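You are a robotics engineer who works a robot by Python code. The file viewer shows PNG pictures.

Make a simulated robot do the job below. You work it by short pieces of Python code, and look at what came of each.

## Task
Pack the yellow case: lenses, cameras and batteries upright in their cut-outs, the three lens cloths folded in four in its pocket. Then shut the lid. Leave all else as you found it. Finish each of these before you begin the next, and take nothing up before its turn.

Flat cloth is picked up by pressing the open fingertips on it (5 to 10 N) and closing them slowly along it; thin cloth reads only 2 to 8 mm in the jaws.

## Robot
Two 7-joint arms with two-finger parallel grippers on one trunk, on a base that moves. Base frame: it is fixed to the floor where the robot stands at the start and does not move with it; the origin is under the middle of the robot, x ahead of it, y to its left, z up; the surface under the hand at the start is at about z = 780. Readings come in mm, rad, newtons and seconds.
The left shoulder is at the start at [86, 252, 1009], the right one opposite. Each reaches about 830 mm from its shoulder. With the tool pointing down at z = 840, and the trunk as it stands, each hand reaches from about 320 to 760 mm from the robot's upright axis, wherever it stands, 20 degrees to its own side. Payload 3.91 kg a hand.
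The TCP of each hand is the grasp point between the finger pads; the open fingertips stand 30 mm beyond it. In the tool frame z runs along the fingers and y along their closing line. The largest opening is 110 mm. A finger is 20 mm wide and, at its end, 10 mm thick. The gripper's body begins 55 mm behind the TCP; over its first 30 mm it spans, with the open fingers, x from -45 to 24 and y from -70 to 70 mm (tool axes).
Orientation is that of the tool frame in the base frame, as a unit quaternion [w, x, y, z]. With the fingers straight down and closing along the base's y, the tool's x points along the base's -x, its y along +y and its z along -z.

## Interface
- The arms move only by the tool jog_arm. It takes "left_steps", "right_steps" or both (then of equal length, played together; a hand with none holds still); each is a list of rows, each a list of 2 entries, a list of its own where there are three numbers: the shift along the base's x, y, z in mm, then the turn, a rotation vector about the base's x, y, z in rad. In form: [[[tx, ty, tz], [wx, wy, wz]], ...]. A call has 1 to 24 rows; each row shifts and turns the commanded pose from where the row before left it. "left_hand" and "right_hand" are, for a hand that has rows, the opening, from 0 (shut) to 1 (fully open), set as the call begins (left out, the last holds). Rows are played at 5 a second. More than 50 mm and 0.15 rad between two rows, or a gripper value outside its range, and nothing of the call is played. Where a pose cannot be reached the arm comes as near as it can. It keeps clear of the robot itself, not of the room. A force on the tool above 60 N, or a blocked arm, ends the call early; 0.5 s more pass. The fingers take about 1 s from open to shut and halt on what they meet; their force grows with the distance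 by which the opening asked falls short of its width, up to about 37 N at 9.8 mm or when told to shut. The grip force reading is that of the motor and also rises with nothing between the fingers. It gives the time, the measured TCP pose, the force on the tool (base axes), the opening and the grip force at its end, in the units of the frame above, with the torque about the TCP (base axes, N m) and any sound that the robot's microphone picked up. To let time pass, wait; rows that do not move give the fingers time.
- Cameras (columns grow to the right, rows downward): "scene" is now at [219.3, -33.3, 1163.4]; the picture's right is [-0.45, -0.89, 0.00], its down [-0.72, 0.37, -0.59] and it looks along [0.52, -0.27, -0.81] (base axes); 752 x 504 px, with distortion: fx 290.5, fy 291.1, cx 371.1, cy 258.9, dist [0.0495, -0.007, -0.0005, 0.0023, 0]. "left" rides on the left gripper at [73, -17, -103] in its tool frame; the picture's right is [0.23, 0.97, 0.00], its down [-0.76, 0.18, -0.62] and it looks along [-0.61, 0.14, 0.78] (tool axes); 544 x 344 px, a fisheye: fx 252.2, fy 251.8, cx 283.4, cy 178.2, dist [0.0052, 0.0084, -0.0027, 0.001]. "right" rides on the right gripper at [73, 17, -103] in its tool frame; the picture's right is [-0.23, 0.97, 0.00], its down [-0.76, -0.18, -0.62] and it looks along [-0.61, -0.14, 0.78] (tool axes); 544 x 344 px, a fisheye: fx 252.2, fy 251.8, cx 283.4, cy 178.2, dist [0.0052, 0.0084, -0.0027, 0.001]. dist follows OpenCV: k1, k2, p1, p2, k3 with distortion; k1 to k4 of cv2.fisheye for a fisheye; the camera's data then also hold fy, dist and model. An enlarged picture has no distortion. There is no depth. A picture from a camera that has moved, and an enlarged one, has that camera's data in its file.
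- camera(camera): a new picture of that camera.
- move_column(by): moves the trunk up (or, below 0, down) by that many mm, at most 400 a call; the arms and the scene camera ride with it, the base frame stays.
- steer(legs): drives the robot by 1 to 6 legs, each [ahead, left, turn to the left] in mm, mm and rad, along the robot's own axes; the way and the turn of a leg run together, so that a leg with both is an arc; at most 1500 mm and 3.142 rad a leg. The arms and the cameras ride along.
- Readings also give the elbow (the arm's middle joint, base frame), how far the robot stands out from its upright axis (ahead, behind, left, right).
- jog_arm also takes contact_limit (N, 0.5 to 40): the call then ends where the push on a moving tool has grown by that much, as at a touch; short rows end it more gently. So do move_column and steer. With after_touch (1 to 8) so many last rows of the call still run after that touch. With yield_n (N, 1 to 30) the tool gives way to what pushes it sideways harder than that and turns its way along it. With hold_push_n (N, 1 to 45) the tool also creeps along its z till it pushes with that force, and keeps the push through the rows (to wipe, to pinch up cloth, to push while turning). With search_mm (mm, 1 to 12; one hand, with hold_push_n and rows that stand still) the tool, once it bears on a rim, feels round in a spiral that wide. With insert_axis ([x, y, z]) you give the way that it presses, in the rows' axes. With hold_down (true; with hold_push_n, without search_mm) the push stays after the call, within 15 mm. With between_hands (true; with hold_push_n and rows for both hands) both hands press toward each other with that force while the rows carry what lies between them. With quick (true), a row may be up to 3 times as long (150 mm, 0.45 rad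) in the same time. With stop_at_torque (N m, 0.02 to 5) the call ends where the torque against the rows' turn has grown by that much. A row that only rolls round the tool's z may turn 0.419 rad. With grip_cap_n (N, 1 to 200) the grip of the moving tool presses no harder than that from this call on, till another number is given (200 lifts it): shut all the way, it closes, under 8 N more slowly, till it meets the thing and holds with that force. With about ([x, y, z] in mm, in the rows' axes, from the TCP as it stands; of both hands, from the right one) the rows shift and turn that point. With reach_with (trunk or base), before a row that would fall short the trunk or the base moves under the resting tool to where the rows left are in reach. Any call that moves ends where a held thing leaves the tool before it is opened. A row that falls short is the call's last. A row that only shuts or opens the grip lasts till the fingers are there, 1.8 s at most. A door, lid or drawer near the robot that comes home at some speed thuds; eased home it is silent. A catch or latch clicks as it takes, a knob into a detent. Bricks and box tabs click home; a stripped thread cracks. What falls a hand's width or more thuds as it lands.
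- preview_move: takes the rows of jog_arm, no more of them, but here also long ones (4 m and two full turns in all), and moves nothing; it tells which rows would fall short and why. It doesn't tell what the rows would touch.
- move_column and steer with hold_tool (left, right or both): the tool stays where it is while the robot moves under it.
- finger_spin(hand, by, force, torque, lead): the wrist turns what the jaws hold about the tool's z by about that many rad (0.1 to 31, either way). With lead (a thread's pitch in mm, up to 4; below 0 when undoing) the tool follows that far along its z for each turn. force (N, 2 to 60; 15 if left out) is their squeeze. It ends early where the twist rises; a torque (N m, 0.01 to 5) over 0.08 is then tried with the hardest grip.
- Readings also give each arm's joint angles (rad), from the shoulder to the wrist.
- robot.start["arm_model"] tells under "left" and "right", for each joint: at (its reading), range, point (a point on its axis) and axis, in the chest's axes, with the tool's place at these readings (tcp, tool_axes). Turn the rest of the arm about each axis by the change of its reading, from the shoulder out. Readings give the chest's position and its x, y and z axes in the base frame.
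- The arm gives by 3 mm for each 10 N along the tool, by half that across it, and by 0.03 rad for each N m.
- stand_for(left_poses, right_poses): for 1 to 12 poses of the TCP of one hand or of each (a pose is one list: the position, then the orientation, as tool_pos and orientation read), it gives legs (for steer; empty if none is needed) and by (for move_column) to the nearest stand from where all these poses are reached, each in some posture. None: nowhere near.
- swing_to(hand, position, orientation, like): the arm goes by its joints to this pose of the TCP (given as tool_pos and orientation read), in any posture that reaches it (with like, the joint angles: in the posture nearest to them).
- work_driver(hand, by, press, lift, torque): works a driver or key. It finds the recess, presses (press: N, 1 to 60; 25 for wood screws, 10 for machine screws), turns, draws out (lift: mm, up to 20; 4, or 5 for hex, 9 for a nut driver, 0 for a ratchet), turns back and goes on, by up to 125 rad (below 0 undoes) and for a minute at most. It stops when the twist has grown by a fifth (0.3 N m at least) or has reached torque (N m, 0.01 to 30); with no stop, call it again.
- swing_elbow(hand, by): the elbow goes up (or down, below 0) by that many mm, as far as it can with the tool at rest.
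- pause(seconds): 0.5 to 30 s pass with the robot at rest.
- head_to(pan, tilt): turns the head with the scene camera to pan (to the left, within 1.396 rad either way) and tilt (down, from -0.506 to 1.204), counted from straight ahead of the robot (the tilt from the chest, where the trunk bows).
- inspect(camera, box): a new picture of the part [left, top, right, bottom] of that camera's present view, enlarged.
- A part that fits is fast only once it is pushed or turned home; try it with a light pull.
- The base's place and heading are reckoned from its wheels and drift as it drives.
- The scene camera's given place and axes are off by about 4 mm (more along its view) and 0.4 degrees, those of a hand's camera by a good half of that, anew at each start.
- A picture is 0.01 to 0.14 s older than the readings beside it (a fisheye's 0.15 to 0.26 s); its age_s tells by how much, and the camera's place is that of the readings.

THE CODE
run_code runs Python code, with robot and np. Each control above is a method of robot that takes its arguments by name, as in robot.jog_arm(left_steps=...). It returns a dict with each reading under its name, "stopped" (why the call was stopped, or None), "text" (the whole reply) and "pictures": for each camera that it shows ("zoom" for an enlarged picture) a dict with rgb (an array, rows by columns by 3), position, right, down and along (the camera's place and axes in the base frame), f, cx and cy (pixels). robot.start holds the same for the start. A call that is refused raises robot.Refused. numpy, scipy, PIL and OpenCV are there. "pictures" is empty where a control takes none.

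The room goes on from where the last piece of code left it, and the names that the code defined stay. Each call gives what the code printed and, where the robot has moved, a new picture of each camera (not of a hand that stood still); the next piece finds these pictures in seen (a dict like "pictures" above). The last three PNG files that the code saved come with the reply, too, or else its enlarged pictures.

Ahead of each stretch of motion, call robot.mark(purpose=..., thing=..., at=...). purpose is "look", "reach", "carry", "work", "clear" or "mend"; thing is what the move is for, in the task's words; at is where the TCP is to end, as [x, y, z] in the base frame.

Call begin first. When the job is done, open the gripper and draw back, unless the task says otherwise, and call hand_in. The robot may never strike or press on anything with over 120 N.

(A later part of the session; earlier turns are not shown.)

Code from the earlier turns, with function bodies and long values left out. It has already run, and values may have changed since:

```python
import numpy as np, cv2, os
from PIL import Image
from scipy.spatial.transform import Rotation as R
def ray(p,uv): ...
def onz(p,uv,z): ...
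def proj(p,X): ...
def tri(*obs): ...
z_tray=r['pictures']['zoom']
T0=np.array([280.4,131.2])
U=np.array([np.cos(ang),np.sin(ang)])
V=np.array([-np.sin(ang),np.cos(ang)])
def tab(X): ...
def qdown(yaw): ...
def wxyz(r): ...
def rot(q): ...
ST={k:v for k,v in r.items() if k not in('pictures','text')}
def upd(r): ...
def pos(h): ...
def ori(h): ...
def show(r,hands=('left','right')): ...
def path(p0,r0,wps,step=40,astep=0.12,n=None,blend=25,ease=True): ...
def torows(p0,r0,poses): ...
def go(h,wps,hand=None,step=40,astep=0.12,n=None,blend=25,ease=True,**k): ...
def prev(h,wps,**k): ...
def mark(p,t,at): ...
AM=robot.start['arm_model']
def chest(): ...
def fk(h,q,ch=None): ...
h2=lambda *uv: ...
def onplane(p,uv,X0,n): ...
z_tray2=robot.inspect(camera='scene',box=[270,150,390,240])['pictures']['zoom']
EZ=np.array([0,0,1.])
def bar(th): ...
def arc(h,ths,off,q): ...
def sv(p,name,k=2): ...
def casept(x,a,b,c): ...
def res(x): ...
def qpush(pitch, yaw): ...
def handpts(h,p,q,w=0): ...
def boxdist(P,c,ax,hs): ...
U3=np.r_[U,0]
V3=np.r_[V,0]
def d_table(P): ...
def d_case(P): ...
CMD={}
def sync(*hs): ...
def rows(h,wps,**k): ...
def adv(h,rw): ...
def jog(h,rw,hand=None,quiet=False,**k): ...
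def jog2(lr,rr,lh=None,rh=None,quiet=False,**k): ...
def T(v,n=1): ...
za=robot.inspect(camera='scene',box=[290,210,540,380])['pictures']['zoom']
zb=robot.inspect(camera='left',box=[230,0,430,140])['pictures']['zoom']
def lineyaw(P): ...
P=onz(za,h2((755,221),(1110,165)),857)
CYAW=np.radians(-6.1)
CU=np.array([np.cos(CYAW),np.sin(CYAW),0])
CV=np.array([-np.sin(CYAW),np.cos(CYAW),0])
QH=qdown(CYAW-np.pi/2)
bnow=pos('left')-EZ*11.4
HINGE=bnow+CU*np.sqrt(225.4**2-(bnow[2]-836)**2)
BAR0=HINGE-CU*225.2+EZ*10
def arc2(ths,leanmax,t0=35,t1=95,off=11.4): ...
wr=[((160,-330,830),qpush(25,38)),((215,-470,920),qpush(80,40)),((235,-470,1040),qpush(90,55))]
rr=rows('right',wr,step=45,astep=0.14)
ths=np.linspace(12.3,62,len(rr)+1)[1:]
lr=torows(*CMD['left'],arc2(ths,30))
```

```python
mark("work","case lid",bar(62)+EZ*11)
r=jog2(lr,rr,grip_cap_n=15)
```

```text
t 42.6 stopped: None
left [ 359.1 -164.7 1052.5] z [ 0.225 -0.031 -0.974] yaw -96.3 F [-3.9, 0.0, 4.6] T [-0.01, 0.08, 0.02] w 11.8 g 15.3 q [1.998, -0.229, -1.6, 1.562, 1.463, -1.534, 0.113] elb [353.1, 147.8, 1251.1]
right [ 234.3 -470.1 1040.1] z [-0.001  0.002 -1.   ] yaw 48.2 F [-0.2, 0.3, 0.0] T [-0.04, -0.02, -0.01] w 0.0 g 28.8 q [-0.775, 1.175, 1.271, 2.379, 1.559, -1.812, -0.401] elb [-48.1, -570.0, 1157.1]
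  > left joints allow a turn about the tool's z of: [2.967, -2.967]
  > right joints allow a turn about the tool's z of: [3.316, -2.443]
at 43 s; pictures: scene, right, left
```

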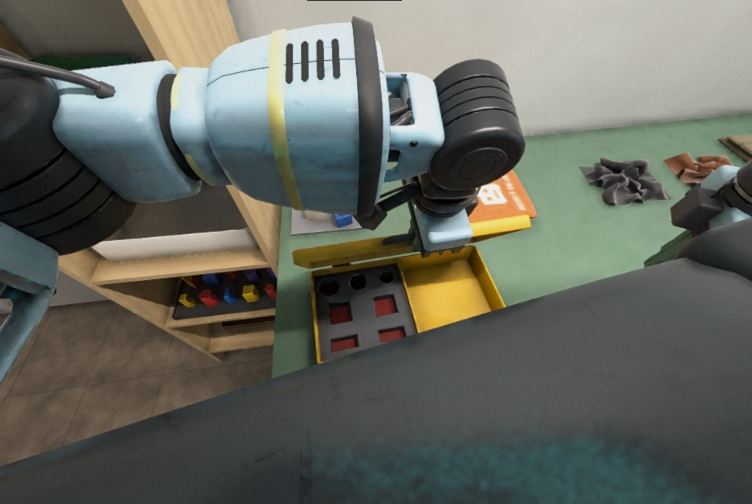

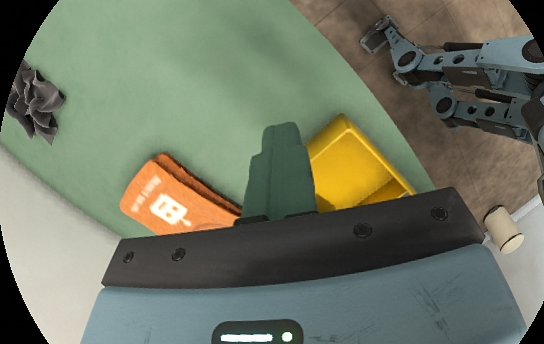

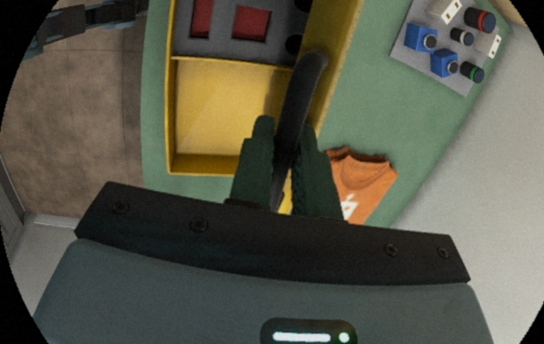

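```python
zf1=robot.inspect(camera='scene',box=[295,245,445,370])['pictures']['zoom']; sv(zf1,'a.png')
zf2=robot.inspect(camera='left',box=[160,0,320,100])['pictures']['zoom']; sv(zf2,'b.png')
zt3=robot.inspect(camera='left',box=[385,0,515,105])['pictures']['zoom']; sv(zt3,'c.png')
```

```text
at 43 s; pictures: a.png, b.png, c.png
```

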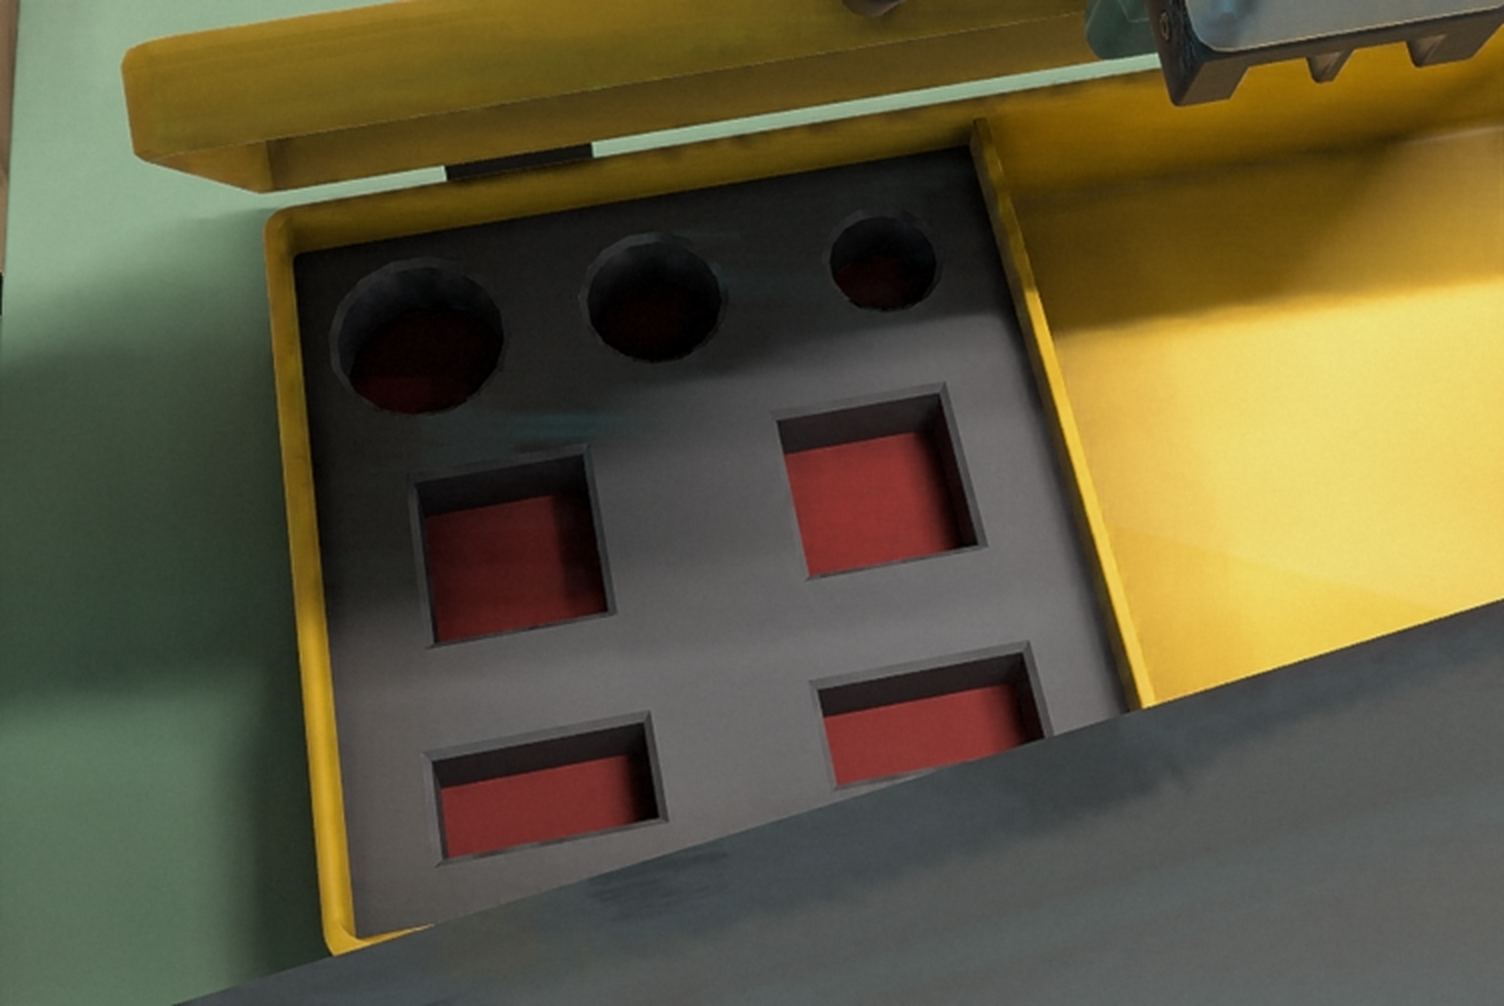

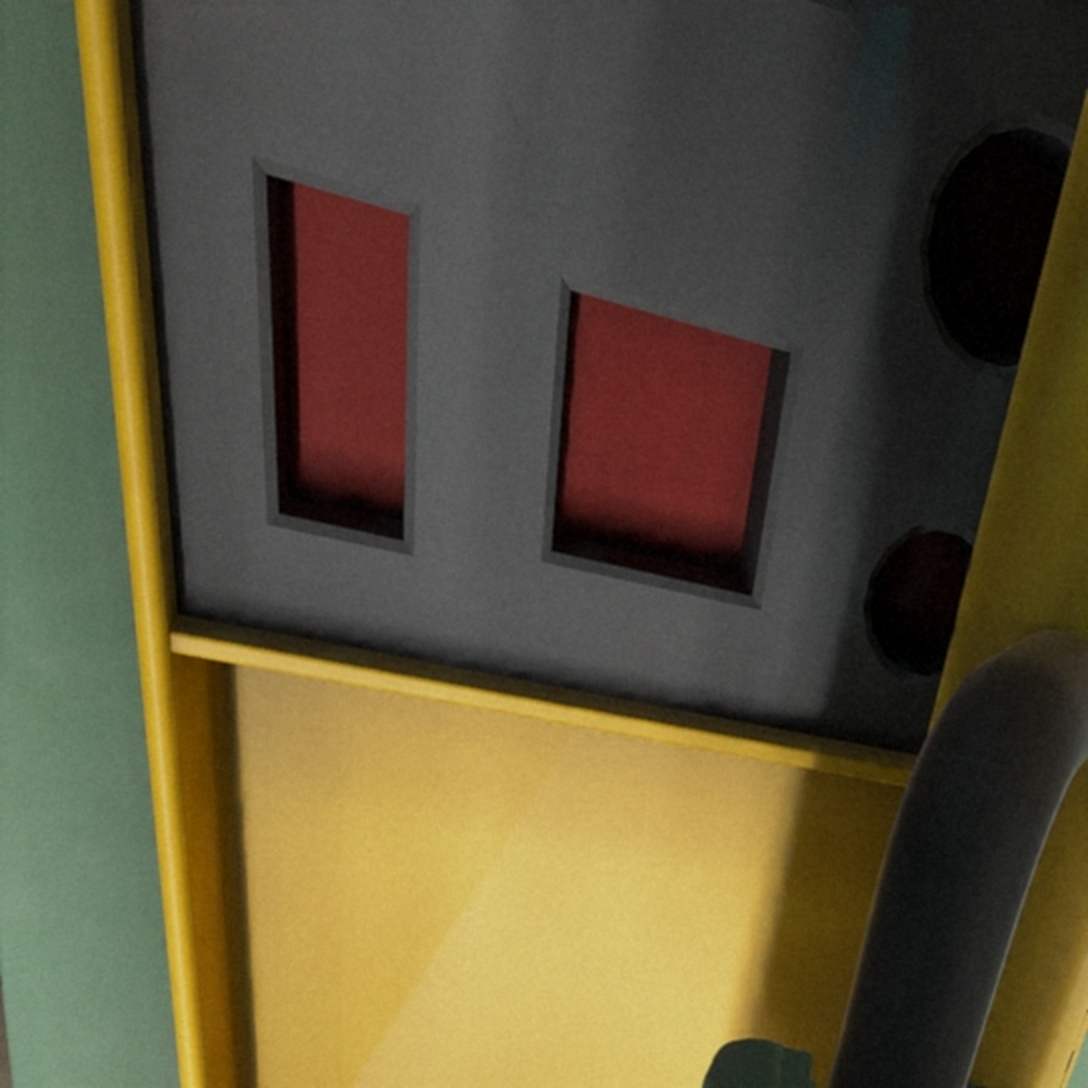

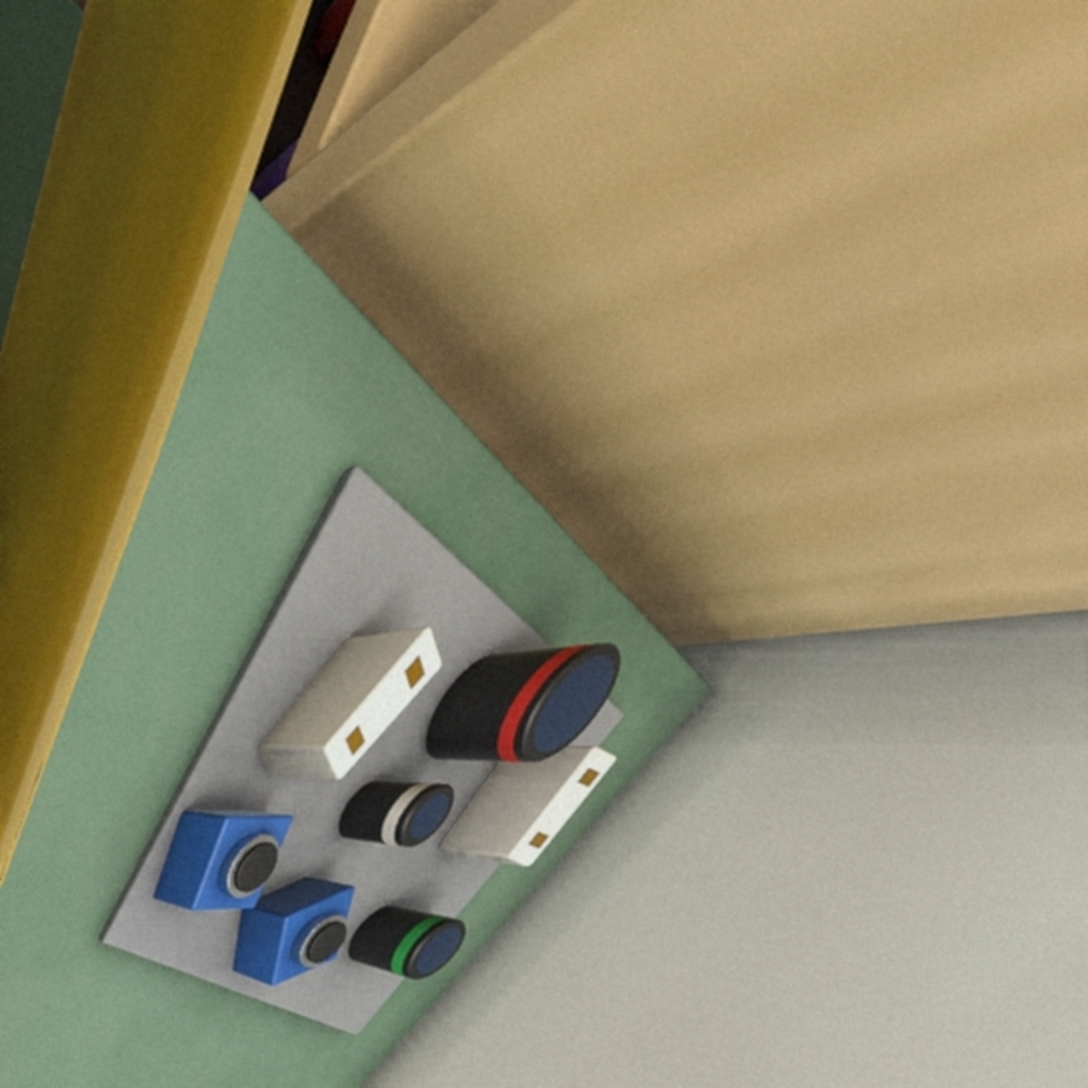

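```python
H=lambda u,v:(u/2,v/2)
print('sqR', [tri((zf1,H(*a)),(zf2,H(*b))) for a,b in (((771,416),(799,347)),((946,383),(762,607)),((988,547),(541,561)),((806,580),(564,277)))])
print('batR',[tri((zf1,H(*a)),(zf2,H(*b))) for a,b in (((809,682),(421,205)),((1030,641),(413,555)),((834,790),(254,157)))])
print('floor',tri((zf1,H(926,430)),(zf2,H(742,550))))
print('lens s',tri((zf1,H(883,260)),(zf2,H(930,600))))
for n,(a,b,c) in dict(red=((186*2,160*2),(423,324),(574,700)),white=((612,376),(650,403),(426,814)),green=((762,160),(825,160),(439,946)),camA=((858,552),(877,650),(254,866)),camB=((877,336),(920,396),(323,941)),
      batA_l=((474,572),(506,624),(415,671)),batA_r=((599,574),(626,640),(355,740)),batB_l=((417,209),(473,182),(588,776)),batB_r=((526,187),(583,166),(539,839))).items():
    print(n,tri((z_tray,H(*a)),(z_tray2,H(*b))),tri((z_tray,H(*a)),(z_tray2,H(*b)),(zt3,H(*c))))
print('trayFL',tri((z_tray,H(313,921)),(z_tray2,H(313,940)),(zt3,H(358,466))))
print('trayFR',tri((z_tray,H(1146,752)),(z_tray2,H(1135,865)),(zt3,H(104,940))))
print('trayBR',tri((z_tray,H(966,171)),(z_tray2,H(1032,139)),(zt3,H(358,1033))))
print('tableBL',tri((z_tray,H(209,201)),(z_tray2,H(236,83)),(zt3,H(710,688))))
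```

```text
sqR [(array([ 394.1, -103. ,  805.3]), [0.6, 0.6]), (array([ 390.5, -151.7,  802.5]), [0.3, 0.3]), (array([ 340. , -144.9,  810.4]), [0.0, 0.0]), (array([345.8, -97.2, 809.5]), [0.7, 0.7])]
batR [(array([319.9, -89.7, 810.3]), [0.6, 0.6]), (array([ 313.4, -146.2,  810.4]), [0.1, 0.1]), (array([291.8, -86.8, 813. ]), [0.7, 0.7])]
floor (array([ 388.4, -145.3,  780.8]), [1.6, 1.6])
lens s (array([ 430. , -146.8,  805.6]), [0.6, 0.6])
red (array([759.8, -19.1, 840.8]), [0.3, 0.3]) (array([757.5, -19. , 844. ]), [1.6, 1.0, 2.5])
white (array([730.9, -65.5, 828.9]), [0.1, 0.1]) (array([731.8, -65.5, 829.5]), [0.9, 1.0, 1.9])
green (array([ 797.4, -124. ,  833.2]), [0.4, 0.4]) (array([ 792.6, -122.8,  837.9]), [1.6, 1.0, 2.3])
camA (array([630.2, -96.2, 838.7]), [0.2, 0.2]) (array([634.9, -96.9, 835.3]), [0.4, 1.2, 1.4])
camB (array([ 707. , -125.5,  835.9]), [0.2, 0.2]) (array([ 709.2, -126. ,  834.8]), [0.5, 0.8, 1.1])
batA_l (array([663.6, -20.1, 837. ]), [0.2, 0.2]) (array([669.7, -20.2, 833.2]), [0.6, 1.8, 2.4])
batA_r (array([651.5, -44.3, 836.4]), [0.1, 0.1]) (array([658.9, -44.7, 831.4]), [0.6, 1.9, 2.4])
batB_l (array([814.6, -39.1, 833.7]), [0.1, 0.1]) (array([815.3, -39.4, 834.8]), [1.4, 1.3, 2.6])
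batB_r (array([813.3, -66.2, 833. ]), [0.2, 0.2]) (array([813.8, -66.6, 834.3]), [1.6, 1.4, 2.9])
trayFL (array([635. ,  40.2, 784.2]), [0.5, 2.1, 2.6])
trayFR (array([ 606.1, -146.1,  777.8]), [0.2, 2.6, 2.5])
trayBR (array([ 841.4, -187.2,  792.1]), [2.2, 1.5, 3.6])
tableBL (array([940.1,  13.7, 783.2]), [1.2, 1.7, 2.9])
at 43 s; pictures: none, as the robot has not moved
```

```python
HINGE=HINGE+CU*3+EZ*3; BAR0=HINGE-CU*228+EZ*7
print(bar(61),bar(62),pos('left')+ori('left').apply([0,0,11.4]))
def arc3(ths,l0,l1,t0,t1,off=11.4):
    out=[]
    for t in ths:
        l=np.radians(l0+(l1-l0)*np.clip((t-t0)/(t1-t0),0,1))
        Rl=R.from_rotvec(-CV*l)
        out.append((bar(t)+Rl.apply(EZ*off),Rl*QH))
    return out
for l1 in(35,42,48):
    print(l1,robot.preview_move(left_steps=torows(*CMD['left'],arc3(np.arange(65,121,5),13.5,l1,62,105)))['text'])
```

```text
[ 358.395 -163.686 1041.807] [ 361.93  -164.063 1043.598] [ 361.665 -165.051 1041.398]
35 left hand would fall short: row 11, 12 (row 11: the arm would meet the robot's body; short by 14.0 mm and 0.0 rad; no clear posture reaches the last pose from here; it does with the base 100.0 mm ahead and 0.0 to the left; it does with the tool turned by [-0.035, -0.262, 0.0] rad about the base axes; with reach_with the robot looks for a place from which the rows are in reach)
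42 left hand would fall short: row 12 (row 12: the arm would meet the robot's body; short by 10.0 mm and 0.0 rad; no clear posture reaches the last pose from here; it does with the base 100.0 mm ahead and 0.0 to the left; it does with the tool turned by [-0.035, -0.262, 0.0] rad about the base axes; with reach_with the robot looks for a place from which the rows are in reach)
48 every row is in reach
at 43 s; pictures: scene
```

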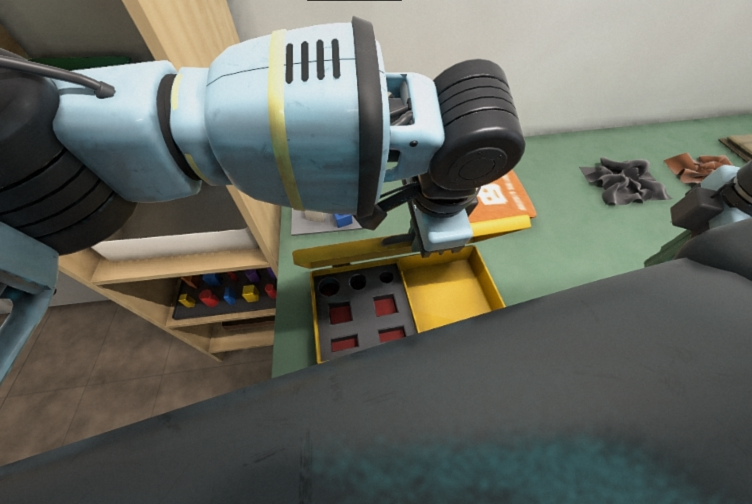

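```python
mark("work","case lid",bar(105))
r=jog('left',torows(*CMD['left'],arc3([66,72,78,84,89,92],13.5,37,62,105)))
r=jog('left',torows(*CMD['left'],arc3(np.arange(94,113,2),13.5,37,62,105)),contact_limit=5)
b=pos('left')+ori('left').apply([0,0,11.4])-HINGE; print('angle',np.degrees(np.arctan2(b[2],-b@CU))-1.8,np.hypot(b[2],b@CU))
```

```text
t 44.3 stopped: None
left [ 473.2 -177.2 1076.7] z [ 0.489 -0.062 -0.87 ] yaw -96.7 F [-0.5, -2.9, 0.0] T [0.0, 0.1, -0.16] w 11.8 g 16.5 q [2.061, -0.25, -1.672, 1.333, 1.26, -1.421, -0.058] elb [348.9, 141.1, 1265.9]
  > left joints allow a turn about the tool's z of: [1.047, -3.316]
t 45.6 stopped: stopped in row 2 (left hand): the force on the tool changed by as much as was asked; the commanded pose now lies on the row's line, as far along as the tool got
left [ 476.5 -177.8 1076.5] z [ 0.513 -0.059 -0.857] yaw -96.6 F [-0.2, -4.2, 0.5] T [0.14, -0.11, -0.17] w 11.8 g 15.9 q [1.972, -0.248, -1.593, 1.333, 1.131, -1.496, -0.08] elb [352.0, 142.0, 1243.0]
  > left joints allow a turn about the tool's z of: [2.094, -3.142]
  > stopped in row 2 (left hand): the force on the tool changed by as much as was asked; the commanded pose now lies on the row's line, as far along as the tool got
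angle 93.31998696811884 228.64747482391215
at 46 s; pictures: scene, left
```

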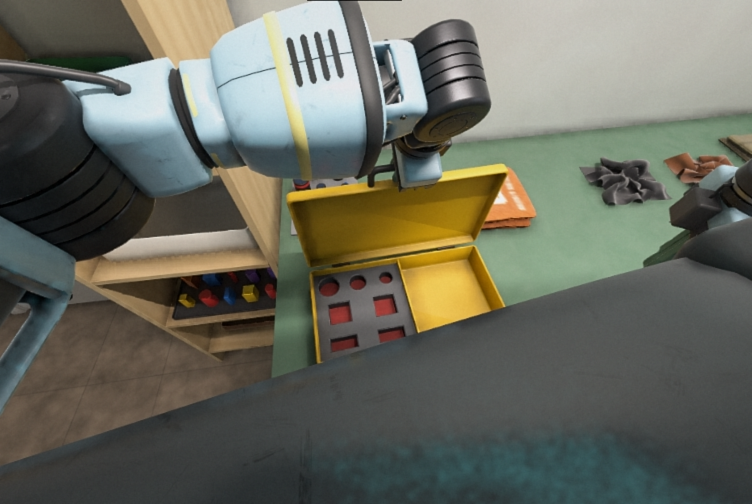

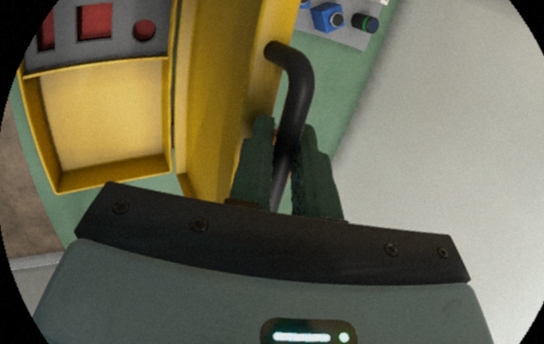

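```python
HINGE=HINGE-CV*1.5; BAR0=BAR0-CV*1.5
r=jog('left',torows(*CMD['left'],arc3(np.arange(95,113,1.5),13.5,37,62,105)),contact_limit=7)
b=pos('left')+ori('left').apply([0,0,11.4])-HINGE; print('angle',np.degrees(np.arctan2(b[2],-b@CU))-1.8,np.hypot(b[2],b@CU))
```

```text
t 49.0 stopped: stopped in row 12 (left hand): the force on the tool changed by as much as was asked; the commanded pose now lies on the row's line, as far along as the tool got
left [ 534.8 -184.3 1063.8] z [ 0.597 -0.066 -0.8  ] yaw -96.9 F [-3.1, 0.0, 0.3] T [0.16, -0.02, -0.13] w 11.8 g 16.0 q [1.934, -0.291, -1.641, 1.136, 1.025, -1.372, -0.182] elb [347.1, 128.0, 1230.1]
  > left joints allow a turn about the tool's z of: [0.349, -2.443]
  > stopped in row 12 (left hand): the force on the tool changed by as much as was asked; the commanded pose now lies on the row's line, as far along as the tool got
angle 108.55714507306597 230.05297033283927
at 49 s; pictures: scene, left
```

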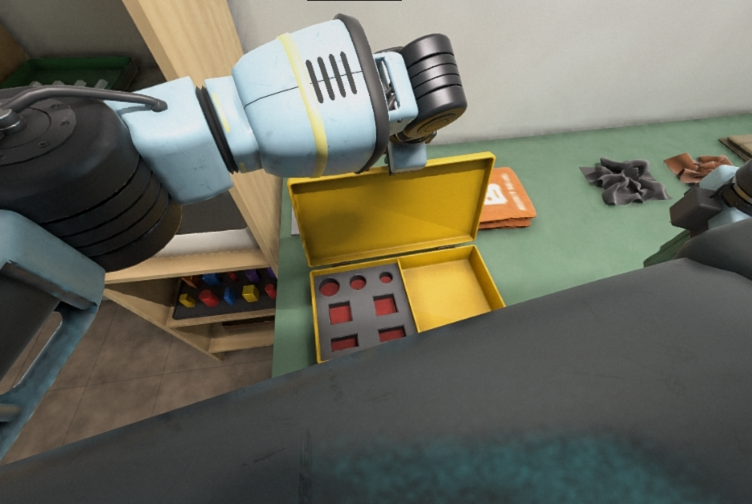

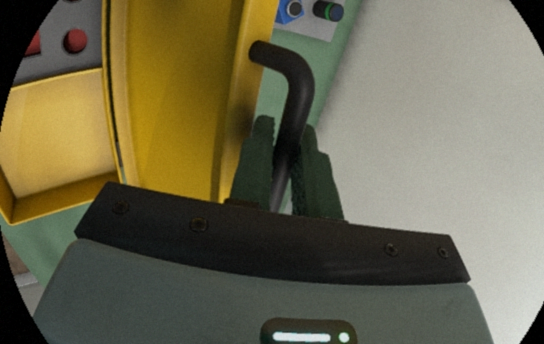

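```python
LIDANG=108.
def lidframe():
    d=CU*np.cos(np.radians(180-LIDANG))+EZ*np.sin(np.radians(180-LIDANG)); n=np.cross(CV,d)
    if n@CU<0:n=-n
    return d,n
def d_lid(P):
    d,n=lidframe()
    return np.minimum(boxdist(P,HINGE+d*100+n*8,[d,CV,n],[98,190,12]),boxdist(P,HINGE+d*215+n*7,[d,CV,n],[21,56,6]))
def d_shelf(P): return boxdist(P,np.r_[T0,0]+U3*540+V3*445+EZ*1000,[U3,V3,EZ],[200,400,1000])
def d_wall(P): return 690-tab(P)[:,0]
def d_case(P): return boxdist(P,(HINGE-CU*98)*[1,1,0]+EZ*808,[CU,CV,EZ],[97,190,28])
CH0=(np.array([18.5-3,2.1,1220.]),R.from_rotvec([0,0.303,0]).as_matrix())
def chest_at(b,c0=None):
    c0=c0 or CH0
    Rz=R.from_rotvec([0,0,b[2]]).as_matrix(); return np.array([b[0],b[1],0])+Rz@c0[0],Rz@c0[1]
_AM={h:dict(P=np.array(AM[h]['point']),A=np.array(AM[h]['axis'])/np.linalg.norm(AM[h]['axis'],axis=1,keepdims=True),at=np.array(AM[h]['at']),tcp=np.array(AM[h]['tcp']),T=np.array(AM[h]['tool_axes']).T,rg=np.array(AM[h]['range'])) for h in AM}
def rod(a,t):
    K=np.array([[0,-a[2],a[1]],[a[2],0,-a[0]],[-a[1],a[0],0]]); return np.eye(3)+np.sin(t)*K+(1-np.cos(t))*K@K
def fk(h,q,ch=None):
    m=_AM[h]; c,A=ch if ch is not None else chest()
    Rm=A.copy();t=c.copy();pts=np.zeros((7,3));axs=np.zeros((7,3))
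    for i in range(7):
        p=Rm@m['P'][i]+t; ax=Rm@m['A'][i]; pts[i]=p;axs[i]=ax
        Ri=rod(ax,q[i]-m['at'][i]); Rm=Ri@Rm; t=Ri@(t-p)+p
    return Rm@m['tcp']+t,Rm@m['T'],pts,axs
def ik(h,p,Q,q0,ch=None,fix=None,it=40):
    q=np.array(q0,float); Qm=Q.as_matrix(); rg=_AM[h]['rg']
    for _ in range(it):
        t,Tm,pts,axs=fk(h,q,ch); E=Qm@Tm.T
        er=R.from_matrix(E).as_rotvec()
        e=np.r_[(p-t)/200,er]
        if np.linalg.norm(e)<2e-3: return q,True
        J=np.r_[np.cross(axs,t-pts).T/200,axs.T]
        if fix is not None: J[:,fix]=0
        dq=J.T@np.linalg.solve(J@J.T+1e-3*np.eye(6),e)
        dq*=min(1,0.4/np.abs(dq).max()); q=np.clip(q+dq,rg[:,0]+0.02,rg[:,1]-0.02)
    return q,False
def armballs(pts):
    s,e,w=pts[1],pts[3],pts[5]; e2=pts[4]
    B=[(s+(e-s)*f,62) for f in(0.4,0.6,0.8)]+[(e,72),((e+e2)/2,55)]+[(e2+(w-e2)*f,r) for f,r in((0,50),(0.2,60),(0.4,68),(0.55,68),(0.75,50),(1,55))]
    return np.array([b[0] for b in B]),np.array([b[1] for b in B])
def armclear(h,q,ch=None):
    C,r=armballs(fk(h,q,ch)[2])
    return (d_lid(C)-r).min(),(d_shelf(C)-r).min()
PARTS=dict(red=(758,-19,842),green=(795,-123,836),white=(731,-65,830),camA=(634,-97,835),camB=(709,-126,835),batA=(662,-32,834),batB=(814,-53,834))
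def best(h,p,Q,ch):
    out=[]
    for q3 in(-2.3,-2.0,-1.7,-1.4,-1.1,-0.8):
        q,ok=ik(h,np.array(p,float),Q,[1.9,0.0,q3,1.2,1.5,-1.3,1.0],ch,fix=2)
        if ok and q[1]>-0.28: out.append((min(armclear(h,q,ch)),q3,q))
    return max(out,key=lambda a:a[0]) if out else None
import time; t0=time.time()
for hd in(-25,-35,-45,-55):
  for v in(-50,-130,-210,-290):
    for u in(-160,-200):
      b=np.r_[T0+U*u+V*v,np.radians(hd)]; ch=chest_at(b)
      o=[best('left',np.array(PARTS[k])+[0,0,8],qdown(np.radians(-10)),ch) for k in('batB','green','red','camA','batA')]
      o+=[best('left',p,qdown(np.radians(-6)),ch) for p in((440,-10,850),(310,-10,850),(303,-117,850))]
      print(hd,u,v,b[:2].round(0),[None if a is None else int(a[0]) for a in o])
print(time.time()-t0)
```

```text
-25 -160 -50 [114. 111.] [None, None, -44, 6, -25, 35, 103, 86]
-25 -200 -50 [ 75. 118.] [None, None, None, -2, -13, 40, 110, 130]
-25 -160 -130 [100.  32.] [None, None, -48, -8, -24, 36, 103, 73]
-25 -200 -130 [60. 39.] [None, None, None, 11, -13, 40, 111, 113]
-25 -160 -210 [ 85. -47.] [None, None, -41, -8, -20, 40, 110, 89]
-25 -200 -210 [ 46. -40.] [None, None, -13, 15, -9, 40, 134, 87]
-25 -160 -290 [  71. -126.] [None, None, -28, 4, -12, 40, None, 77]
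-25 -200 -290 [  32. -118.] [None, None, 1, 14, -8, 40, None, 116]
-35 -160 -50 [114. 111.] [None, None, -72, -24, -44, 24, 83, 54]
-35 -200 -50 [ 75. 118.] [None, None, -49, 1, -31, 31, 92, 110]
-35 -160 -130 [100.  32.] [-33, None, -69, -25, -42, 34, 83, 99]
-35 -200 -130 [60. 39.] [None, None, -50, -10, -30, 40, 93, 95]
-35 -160 -210 [ 85. -47.] [-30, 7, -62, -19, -36, 40, None, 67]
-35 -200 -210 [ 46. -40.] [None, None, -43, -6, -26, 40, None, 76]
-35 -160 -290 [  71. -126.] [-8, 19, -47, -13, -28, 40, None, None]
-35 -200 -290 [  32. -118.] [None, None, -24, 10, -16, 40, None, 92]
-45 -160 -50 [114. 111.] [-70, -13, -89, -30, -68, 12, 39, 104]
-45 -200 -50 [ 75. 118.] [None, None, -74, -21, -50, 28, 50, 97]
-45 -160 -130 [100.  32.] [-69, -39, -85, -34, -65, 24, 41, 76]
-45 -200 -130 [60. 39.] [-29, None, -69, -20, -47, 30, 96, 85]
-45 -160 -210 [ 85. -47.] [-61, -30, -76, -30, -57, None, None, 38]
-45 -200 -210 [ 46. -40.] [-22, 16, -58, -20, -39, 37, None, 60]
-45 -160 -290 [  71. -126.] [-42, -11, -59, -17, -45, None, None, None]
-45 -200 -290 [  32. -118.] [6, 34, -39, -5, -27, 40, None, None]
-55 -160 -50 [114. 111.] [-98, -63, -111, -50, -86, 10, 1, 86]
-55 -200 -50 [ 75. 118.] [-65, -17, -86, -41, -73, 17, 68, 91]
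-55 -160 -130 [100.  32.] [-93, -59, -100, -52, -79, None, None, 12]
-55 -200 -130 [60. 39.] [-63, -27, -81, -42, -68, 20, None, 63]
-55 -160 -210 [ 85. -47.] [-76, -47, -86, -45, -63, None, None, None]
-55 -200 -210 [ 46. -40.] [-50, -15, -68, -31, -52, None, None, 29]
-55 -160 -290 [  71. -126.] [-49, -26, -59, -34, -43, None, None, None]
-55 -200 -290 [  32. -118.] [-16, 9, -47, -8, -30, None, None, None]
6.063524961471558
at 49 s; pictures: none, as the robot has not moved
```

```python
def sols(h,p,Q,ch):
    out=[]; sg=1 if h=='left' else -1
    for q3 in np.arange(-2.5,-0.4,0.25):
        seed=[1.9,0.0,q3,1.2,1.5,-1.3,1.0] if h=='left' else [1.9,0.0,-q3,1.2,1.5,-1.3,-1.0]
        for s5 in(1,-1):
            sd=np.array(seed); sd[4]*=s5
            q,ok=ik(h,np.array(p,float),Q,sd,ch,fix=2)
            if ok and q[1]>-0.28: out.append((armclear(h,q,ch),q,fk(h,q,ch)[2][3])); break
    return out
b=np.r_[T0+U*-200+V*-290,np.radians(-40)]; ch=chest_at(b)
print(fk('left',np.zeros(7),ch)[2][1])
for k in('red','batA','batB'):
    for c,q,e in sols('left',np.array(PARTS[k])+[0,0,8],qdown(np.radians(-10)),ch): print(k,np.round(c),q.round(2),e.round(0))
print(ST['right_joint angles'])
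for c,q,e in sols('right',(450,-300,850),qdown(0),chest()): print('R',np.round(c),q.round(2),e.round(0))
```

```text
[ 221.599   54.052 1214.032]
red [ 92. -22.] [ 2.02  0.95 -2.5   1.16  2.06 -0.9   0.52] [ 549.  119. 1221.]
red [ 87. -35.] [ 1.9   1.02 -2.25  1.16  1.89 -0.99  0.56] [ 545.  136. 1201.]
red [ 82. -44.] [ 1.77  1.06 -2.    1.16  1.74 -1.07  0.59] [ 541.  148. 1182.]
red [ 77. -48.] [ 1.62  1.08 -1.75  1.16  1.62 -1.15  0.6 ] [ 536.  156. 1163.]
red [ 72. -43.] [ 1.47  1.09 -1.5   1.16  1.51 -1.23  0.6 ] [ 530.  161. 1144.]
red [ 67. -42.] [ 1.32  1.07 -1.25  1.16  1.4  -1.31  0.59] [ 524.  164. 1125.]
red [ 60. -41.] [ 1.17  1.04 -1.    1.16  1.28 -1.39  0.57] [ 517.  164. 1104.]
red [ 53. -37.] [ 1.05  0.98 -0.75  1.16  1.15 -1.48  0.54] [ 509.  159. 1080.]
red [ 43. -30.] [ 0.94  0.9  -0.5   1.16  0.99 -1.58  0.48] [ 500.  149. 1055.]
batA [ 36. -25.] [ 2.12  1.1  -2.5   1.62  1.67 -0.86  0.96] [ 536.  167. 1231.]
batA [ 31. -31.] [ 1.95  1.17 -2.25  1.62  1.57 -0.96  0.96] [ 529.  185. 1207.]
batA [ 27. -33.] [ 1.77  1.21 -2.    1.62  1.5  -1.05  0.96] [ 523.  196. 1187.]
batA [ 23. -32.] [ 1.58  1.23 -1.75  1.62  1.44 -1.12  0.95] [ 517.  204. 1169.]
batA [ 20. -30.] [ 1.38  1.24 -1.5   1.62  1.38 -1.19  0.94] [ 511.  209. 1151.]
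batA [ 16. -26.] [ 1.19  1.23 -1.25  1.62  1.33 -1.26  0.92] [ 504.  213. 1133.]
batA [ 11. -24.] [ 1.    1.19 -1.    1.62  1.26 -1.33  0.9 ] [ 496.  216. 1113.]
batA [  5. -22.] [ 0.83  1.14 -0.75  1.62  1.19 -1.42  0.87] [ 486.  215. 1088.]
batA [ -2. -17.] [ 0.68  1.04 -0.5   1.62  1.08 -1.54  0.82] [ 472.  210. 1056.]
batB [73. 35.] [ 1.8   0.69 -2.5   0.6   2.43 -1.03  0.22] [ 552.   34. 1171.]
batB [67. 27.] [ 1.74  0.73 -2.25  0.61  2.19 -1.08  0.27] [ 552.   45. 1161.]
batB [60. 19.] [ 1.68  0.77 -2.    0.61  1.97 -1.14  0.31] [ 550.   54. 1151.]
batB [50. 15.] [ 1.6   0.78 -1.75  0.6   1.77 -1.2   0.33] [ 547.   60. 1139.]
batB [41. 14.] [ 1.52  0.79 -1.5   0.61  1.58 -1.26  0.33] [ 544.   63. 1126.]
batB [30. 15.] [ 1.44  0.77 -1.25  0.6   1.39 -1.32  0.33] [ 540.   64. 1113.]
batB [19. 19.] [ 1.36  0.75 -1.    0.6   1.19 -1.38  0.31] [ 536.   62. 1100.]
batB [ 6. 25.] [ 1.3   0.71 -0.75  0.6   0.99 -1.44  0.28] [ 531.   57. 1088.]
batB [-7. 33.] [ 1.25  0.66 -0.5   0.6   0.78 -1.5   0.23] [ 526.   49. 1076.]
[-0.775, 1.178, 1.267, 2.377, 1.557, -1.81, -0.41]
at 49 s; pictures: none, as the robot has not moved
```

```python
def nullwalk(h,p,Q,q0,ch,step=0.15,nmax=45):
    out=[q0]; rg=_AM[h]['rg']
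    for sg in(1,-1):
        q=q0.copy(); pn=None
        for _ in range(nmax):
            t,Tm,pts,axs=fk(h,q,ch); J=np.r_[np.cross(axs,t-pts).T/200,axs.T]
            n=np.linalg.svd(J)[2][-1]
            n=n*sg*np.sign(n[2] if abs(n[2])>1e-6 else 1) if pn is None else n*np.sign(n@pn); pn=n
            q2=q+n*step
            if (q2<rg[:,0]+0.02).any() or (q2>rg[:,1]-0.02).any(): break
            q,ok=ik(h,p,Q,q2,ch,it=4)
            if not ok: break
            out.append(q.copy())
    return out
def allsols(h,p,Q,ch):
    p=np.array(p,float)
    seeds=[[1.9,0.3,-1.7,1.2,1.5,-1.3,1.0],[0.8,0.9,-1.0,1.8,1.3,-1.3,1.0],[0.5,0.3,-0.3,1.8,0.5,-1.5,0.5]] if h=='left' else [[1.9,0.3,-1.7,1.2,1.5,-1.3,1.0],[0.52,2.1,0.2,2.04,2.24,-1.69,0.5],[1.9,0.3,1.7,1.2,1.5,-1.3,0]]
    for sd in seeds:
        q,ok=ik(h,p,Q,sd,ch)
        if ok: return [x for x in nullwalk(h,p,Q,q,ch) if x[1]>-0.28]
    return []
def best(h,p,Q,ch):
    S=allsols(h,p,Q,ch)
    if not S: return None
    cl=[armclear(h,q,ch) for q in S]; i=int(np.argmax([min(c) for c in cl])); return cl[i],S[i]
t0=time.time()
for hd in(-25,-32,-40,-50):
  for v in(-250,-330,-410):
    for u in(-160,-200):
      b=np.r_[T0+U*u+V*v,np.radians(hd)]; ch=chest_at(b)
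      o=[best('left',np.array(PARTS[k])+[0,0,8],qdown(np.radians(-10)),ch) for k in('batB','green','red','camA','batA')]
      o+=[best('left',p,qdown(np.radians(-6)),ch) for p in((440,-10,850),(310,-10,850),(303,-117,850))]
      print(hd,u,v,b[:2].round(0),[None if a is None else (int(a[0][0]),int(a[0][1])) for a in o])
print(time.time()-t0)
```

```text
-25 -160 -250 [ 78. -86.] [None, None, (59, 52), (28, 3), (-11, -5), (40, 139), None, (115, 173)]
-25 -200 -250 [ 39. -79.] [None, None, (54, 52), (21, 41), (32, -5), (40, 147), (147, 237), (119, 144)]
-25 -160 -330 [  64. -165.] [None, (23, 109), (57, 52), (26, 20), (-8, -8), (40, 99), None, (73, 104)]
-25 -200 -330 [  25. -158.] [None, None, (53, 52), (21, 56), (25, 5), (40, 111), None, (129, 236)]
-25 -160 -410 [  50. -244.] [None, (37, 120), (53, 52), (20, 49), (25, 9), (40, 137), None, None]
-25 -200 -410 [  10. -236.] [None, None, (52, 52), (14, 70), (18, 24), (40, 143), None, None]
-32 -160 -250 [ 78. -86.] [(76, 75), (58, 125), (59, 52), (-10, -14), (-8, -8), (40, 138), None, (85, 142)]
-32 -200 -250 [ 39. -79.] [None, None, (53, 52), (28, 17), (-8, -10), (40, 76), None, (108, 147)]
-32 -160 -330 [  64. -165.] [(61, 75), (56, 148), (52, 52), (25, 1), (-7, -10), (40, 166), None, None]
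-32 -200 -330 [  25. -158.] [None, None, (55, 52), (22, 34), (30, -4), (40, 106), None, None]
-32 -160 -410 [  50. -244.] [(73, 57), (90, 91), (59, 52), (17, 34), (23, 0), (40, 86), None, None]
-32 -200 -410 [  10. -236.] [None, None, (56, 52), (17, 59), (18, 15), (40, 104), None, None]
-40 -160 -250 [ 78. -86.] [(78, 75), (74, 148), (57, 52), (-14, -15), (-6, -9), (40, 144), None, (52, 95)]
-40 -200 -250 [ 39. -79.] [(64, 75), (63, 57), (54, 52), (-8, -7), (-10, -7), (40, 144), None, (85, 139)]
-40 -160 -330 [  64. -165.] [(82, 75), (86, 148), (59, 52), (-4, -4), (-8, -10), None, None, None]
-40 -200 -330 [  25. -158.] [(51, 75), (79, 78), (54, 52), (21, 15), (-6, -9), (40, 102), None, None]
-40 -160 -410 [  50. -244.] [(68, 75), (81, 148), (42, 52), (13, 26), (1, -2), (40, 73), None, None]
-40 -200 -410 [  10. -236.] [(42, 71), (67, 118), (56, 52), (12, 46), (17, 10), (40, 99), None, None]
-50 -160 -250 [ 78. -86.] [(72, 75), (85, 148), (13, 10), (-18, -13), (-6, -9), None, None, None]
-50 -200 -250 [ 39. -79.] [(80, 75), (72, 148), (45, 52), (-12, -10), (-7, -10), (40, 154), None, None]
-50 -160 -330 [  64. -165.] [(50, 75), (65, 148), (13, 5), (-7, -3), (48, 52), None, None, None]
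-50 -200 -330 [  25. -158.] [(61, 75), (73, 148), (7, 52), (15, 8), (48, 55), (40, 55), None, None]
-50 -160 -410 [  50. -244.] [(106, 26), (115, 42), (113, 46), (28, 28), (48, 55), (40, 45), None, None]
-50 -200 -410 [  10. -236.] [(88, 59), (97, 86), (69, 7), (28, 49), (48, 52), (40, 88), None, None]
5.514404058456421
at 49 s; pictures: none, as the robot has not moved
```

```python
p=robot.camera(camera='scene')['pictures']['scene']
img=cv2.resize(p['rgb'],None,fx=2,fy=2,interpolation=cv2.INTER_CUBIC)
def poly(img,p,X,col,k=2,closed=False):
    X=np.array(X,float); X=np.r_[X,X[:1]] if closed else X
    Y=np.concatenate([np.linspace(X[i],X[i+1],12) for i in range(len(X)-1)])
    cv2.polylines(img,[((proj(p,Y)+0.5)*k-0.5).round().astype(np.int32)],False,col,1,cv2.LINE_AA)
def ball(img,p,c,r,col,k=2):
    d=c-p['position']; D=np.linalg.norm(d); d/=D; a=np.cross(d,[0,0,1.]); a/=np.linalg.norm(a); b=np.cross(d,a)
    rr=r*D/np.sqrt(D*D-r*r)
    poly(img,p,[c+rr*(a*np.cos(t)+b*np.sin(t)) for t in np.linspace(0,6.283,16)],col,k)
C,rad=armballs(fk('left',ST['left_joint angles'])[2])
for c_,r_ in zip(C[2:],rad[2:]): ball(img,p,c_,r_,(255,0,0))
d,n=lidframe()
for o in(-4,20): poly(img,p,[HINGE+d*a+CV*b+n*o for a,b in((2,-190),(198,-190),(198,190),(2,190))],(0,0,255),closed=True)
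s0=np.r_[T0,0]+U3*340+V3*45
poly(img,p,[s0+EZ*600,s0+EZ*1300],(255,0,255)); poly(img,p,[s0+U3*350+EZ*780,s0+U3*350+EZ*1300],(255,0,255))
poly(img,p,[np.r_[T0,780],np.r_[T0,780]+U3*678,np.r_[T0,780]+U3*678-V3*1640],(255,255,255))
Image.fromarray(img).save('a.png')
```

```text
at 49 s; pictures: a.png
```

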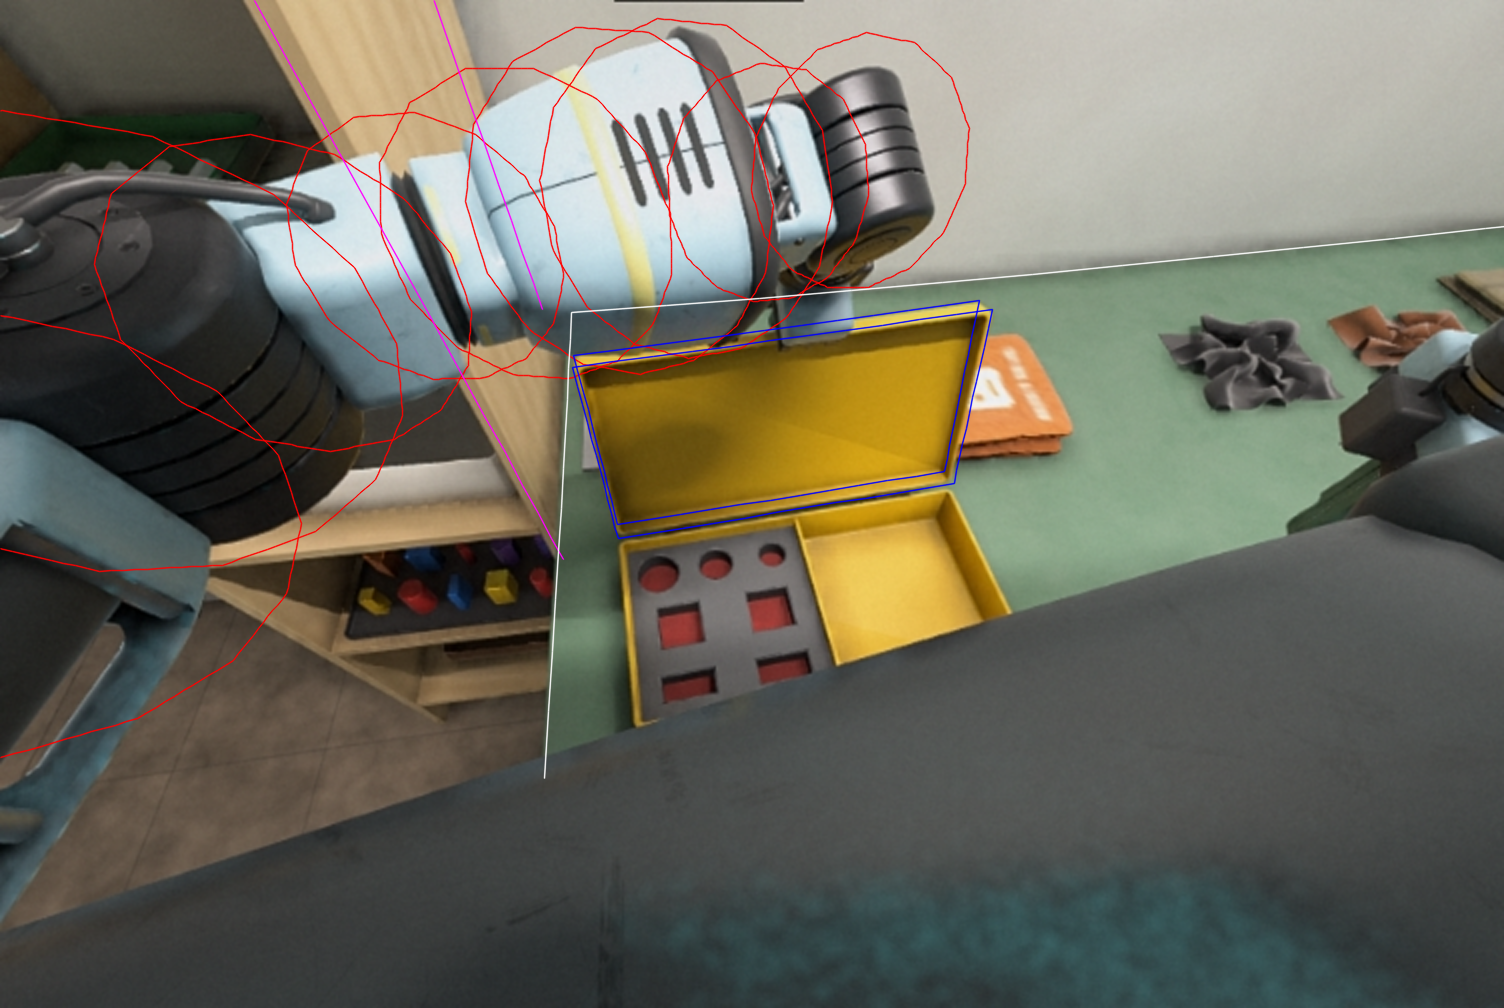

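```python
def armballs(pts):
    s,e,w=pts[1],pts[3],pts[5]; e2=pts[4]
    B=[(s+(e-s)*f,60) for f in(0.4,0.6,0.8)]+[(e,70),((e+e2)/2,50)]+[(e2+(w-e2)*f,r) for f,r in((0,45),(0.2,53),(0.4,62),(0.55,65),(0.75,43),(1,47))]
    return np.array([b[0] for b in B]),np.array([b[1] for b in B])
def endstand(legs,b0=None):
    x,y,a=b0 if b0 is not None else ST['robot x, y, heading']
    for f,l,t in legs:
        if abs(t)<1e-9: dx,dy=f,l
        else: s,c=np.sin(t)/t,(1-np.cos(t))/t; dx,dy=f*s-l*c,f*c+l*s
        x+=dx*np.cos(a)-dy*np.sin(a); y+=dx*np.sin(a)+dy*np.cos(a); a+=t
    return np.array([x,y,a])
for h in('left','right'):
  for P in ((700,-300),(760,-300),(800,-300),(840,-300),(880,-300),(800,-120),(860,-120),(815,-50)):
    rr=robot.stand_for(**{h+'_poses':[[P[0],P[1],850]+wxyz(qdown(0))]})
    if rr.get('legs') is None: print(h,P,rr['text']); continue
    e=endstand(rr['legs']); print(h,P,rr['legs'],rr['by'],'uv',tab(e[None,:2])[0].round(0),'hd',np.degrees(e[2]).round(0))
```

```text
left (700, -300) [[150.0, -225.0, 0.0], [0.0, 0.0, -0.262]] -100.0 uv [ -62. -376.] hd -15.0
left (760, -300) [[150.0, -375.0, 0.0], [0.0, 0.0, -0.262]] -100.0 uv [ -35. -523.] hd -15.0
left (800, -300) [[75.0, -150.0, 0.0], [0.0, 0.0, -1.047]] -100.0 uv [-149. -315.] hd -60.0
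left (840, -300) [[75.0, -150.0, 0.0], [0.0, 0.0, -1.047]] -100.0 uv [-149. -315.] hd -60.0
left (880, -300) [[75.0, -150.0, 0.0], [0.0, 0.0, -1.047]] -100.0 uv [-149. -315.] hd -60.0
left (800, -120) [[150.0, -300.0, 0.0], [0.0, 0.0, -0.262]] -100.0 uv [ -48. -449.] hd -15.0
left (860, -120) [[75.0, -150.0, 0.0], [0.0, 0.0, -1.047]] -100.0 uv [-149. -315.] hd -60.0
left (815, -50) [[75.0, -150.0, 0.0], [0.0, 0.0, -1.047]] -100.0 uv [-149. -315.] hd -60.0
right (700, -300) [[75.0, -150.0, 0.0], [0.0, 0.0, 0.262]] -100.0 uv [-149. -315.] hd 15.0
right (760, -300) [[75.0, -150.0, 0.0], [0.0, 0.0, 0.524]] -100.0 uv [-149. -315.] hd 30.0
right (800, -300) [[75.0, -150.0, 0.0], [0.0, 0.0, 1.047]] 0.0 uv [-149. -315.] hd 60.0
right (840, -300) [[75.0, -150.0, 0.0], [0.0, 0.0, 1.047]] 0.0 uv [-149. -315.] hd 60.0
right (880, -300) [[75.0, -150.0, 0.0], [0.0, 0.0, 1.047]] 0.0 uv [-149. -315.] hd 60.0
right (800, -120) [[375.0, 450.0, 0.0]] -100.0 uv [ 40. 329.] hd -0.0
right (860, -120) [[375.0, 450.0, 0.0]] -100.0 uv [ 40. 329.] hd -0.0
right (815, -50) [[375.0, 450.0, 0.0]] 0.0 uv [ 40. 329.] hd -0.0
at 49 s; pictures: scene
```

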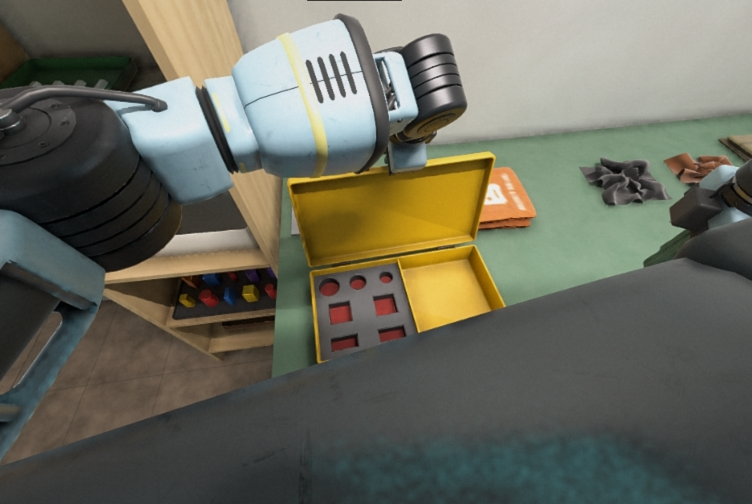

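```python
def quad(p,uvs,z):
    P=onz(p,h2(*uvs),z); c=P.mean(0); e=[P[(i+1)%4]-P[i] for i in range(4)]
    a=[(np.degrees(np.arctan2(v[1],v[0]))+45)%90-45 for v in e]
    return c.round(1),np.round([np.linalg.norm(v) for v in e],1),np.round(a,1)
print('camA',quad(z_tray2,((765,654),(935,598),(1000,714),(828,773)),823))
print('camB',quad(z_tray2,((805,430),(930,349),(1046,432),(919,518)),823))
print('batA',quad(z_tray2,((450,657),(476,588),(688,615),(666,688)),834))
print('batB',quad(z_tray2,((435,221),(428,163),(624,137),(634,194)),834))
zf3=robot.inspect(camera='scene',box=[295,255,425,365])['pictures']['zoom']; sv(zf3,'a.png')
print('sqL',quad(zf1,((407,480),(590,445),(618,613),(429,649)),810))
print('sqR',quad(zf1,((771,416),(946,383),(988,547),(806,580)),810))
print('slL',quad(zf1,((423,753),(652,712),(669,822),(438,866)),810))
print('slR',onz(zf1,h2((809,682),(1030,641),(834,790)),810))
print(onz(zf1,h2((420,336),(654,297),(883,260)),810))
```

```text
camA (array([634.3, -97.2, 823. ]), array([41.3, 38.5, 41. , 38.7]), array([7.3, 7.5, 7.5, 8. ]))
camB (array([ 708.6, -126.4,  823. ]), array([39.6, 40.4, 40.3, 40.5]), array([26.9, 28.5, 27.1, 27.5]))
batA (array([658.5, -32.7, 834. ]), array([21. , 49.1, 21.8, 49.5]), array([-26.1, -26.8, -25. , -27.8]))
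batB (array([811.3, -53. , 834. ]), array([21.7, 48.7, 21.6, 48.8]), array([-5.3, -5.7, -5.1, -5.6]))
sqL (array([376.8, -28.4, 810. ]), array([48.3, 47. , 47.9, 46.6]), array([-5.3, -6.3, -5.9, -5.8]))
sqR (array([ 366.1, -124. ,  810. ]), array([47.7, 47.3, 47.6, 46.6]), array([-5.5, -6.5, -6.4, -6.3]))
slL (array([313.6, -21.4, 810. ]), array([56.5, 27.4, 55.7, 27.8]), array([-6.8, -7.2, -6.4, -5.4]))
slR [[ 319.798  -90.285  810.   ]
 [ 313.49  -146.396  810.   ]
 [ 292.415  -87.836  810.   ]]
[[ 442.436  -19.345  810.   ]
 [ 435.221  -82.965  810.   ]
 [ 427.67  -146.366  810.   ]]
at 49 s; pictures: a.png
```

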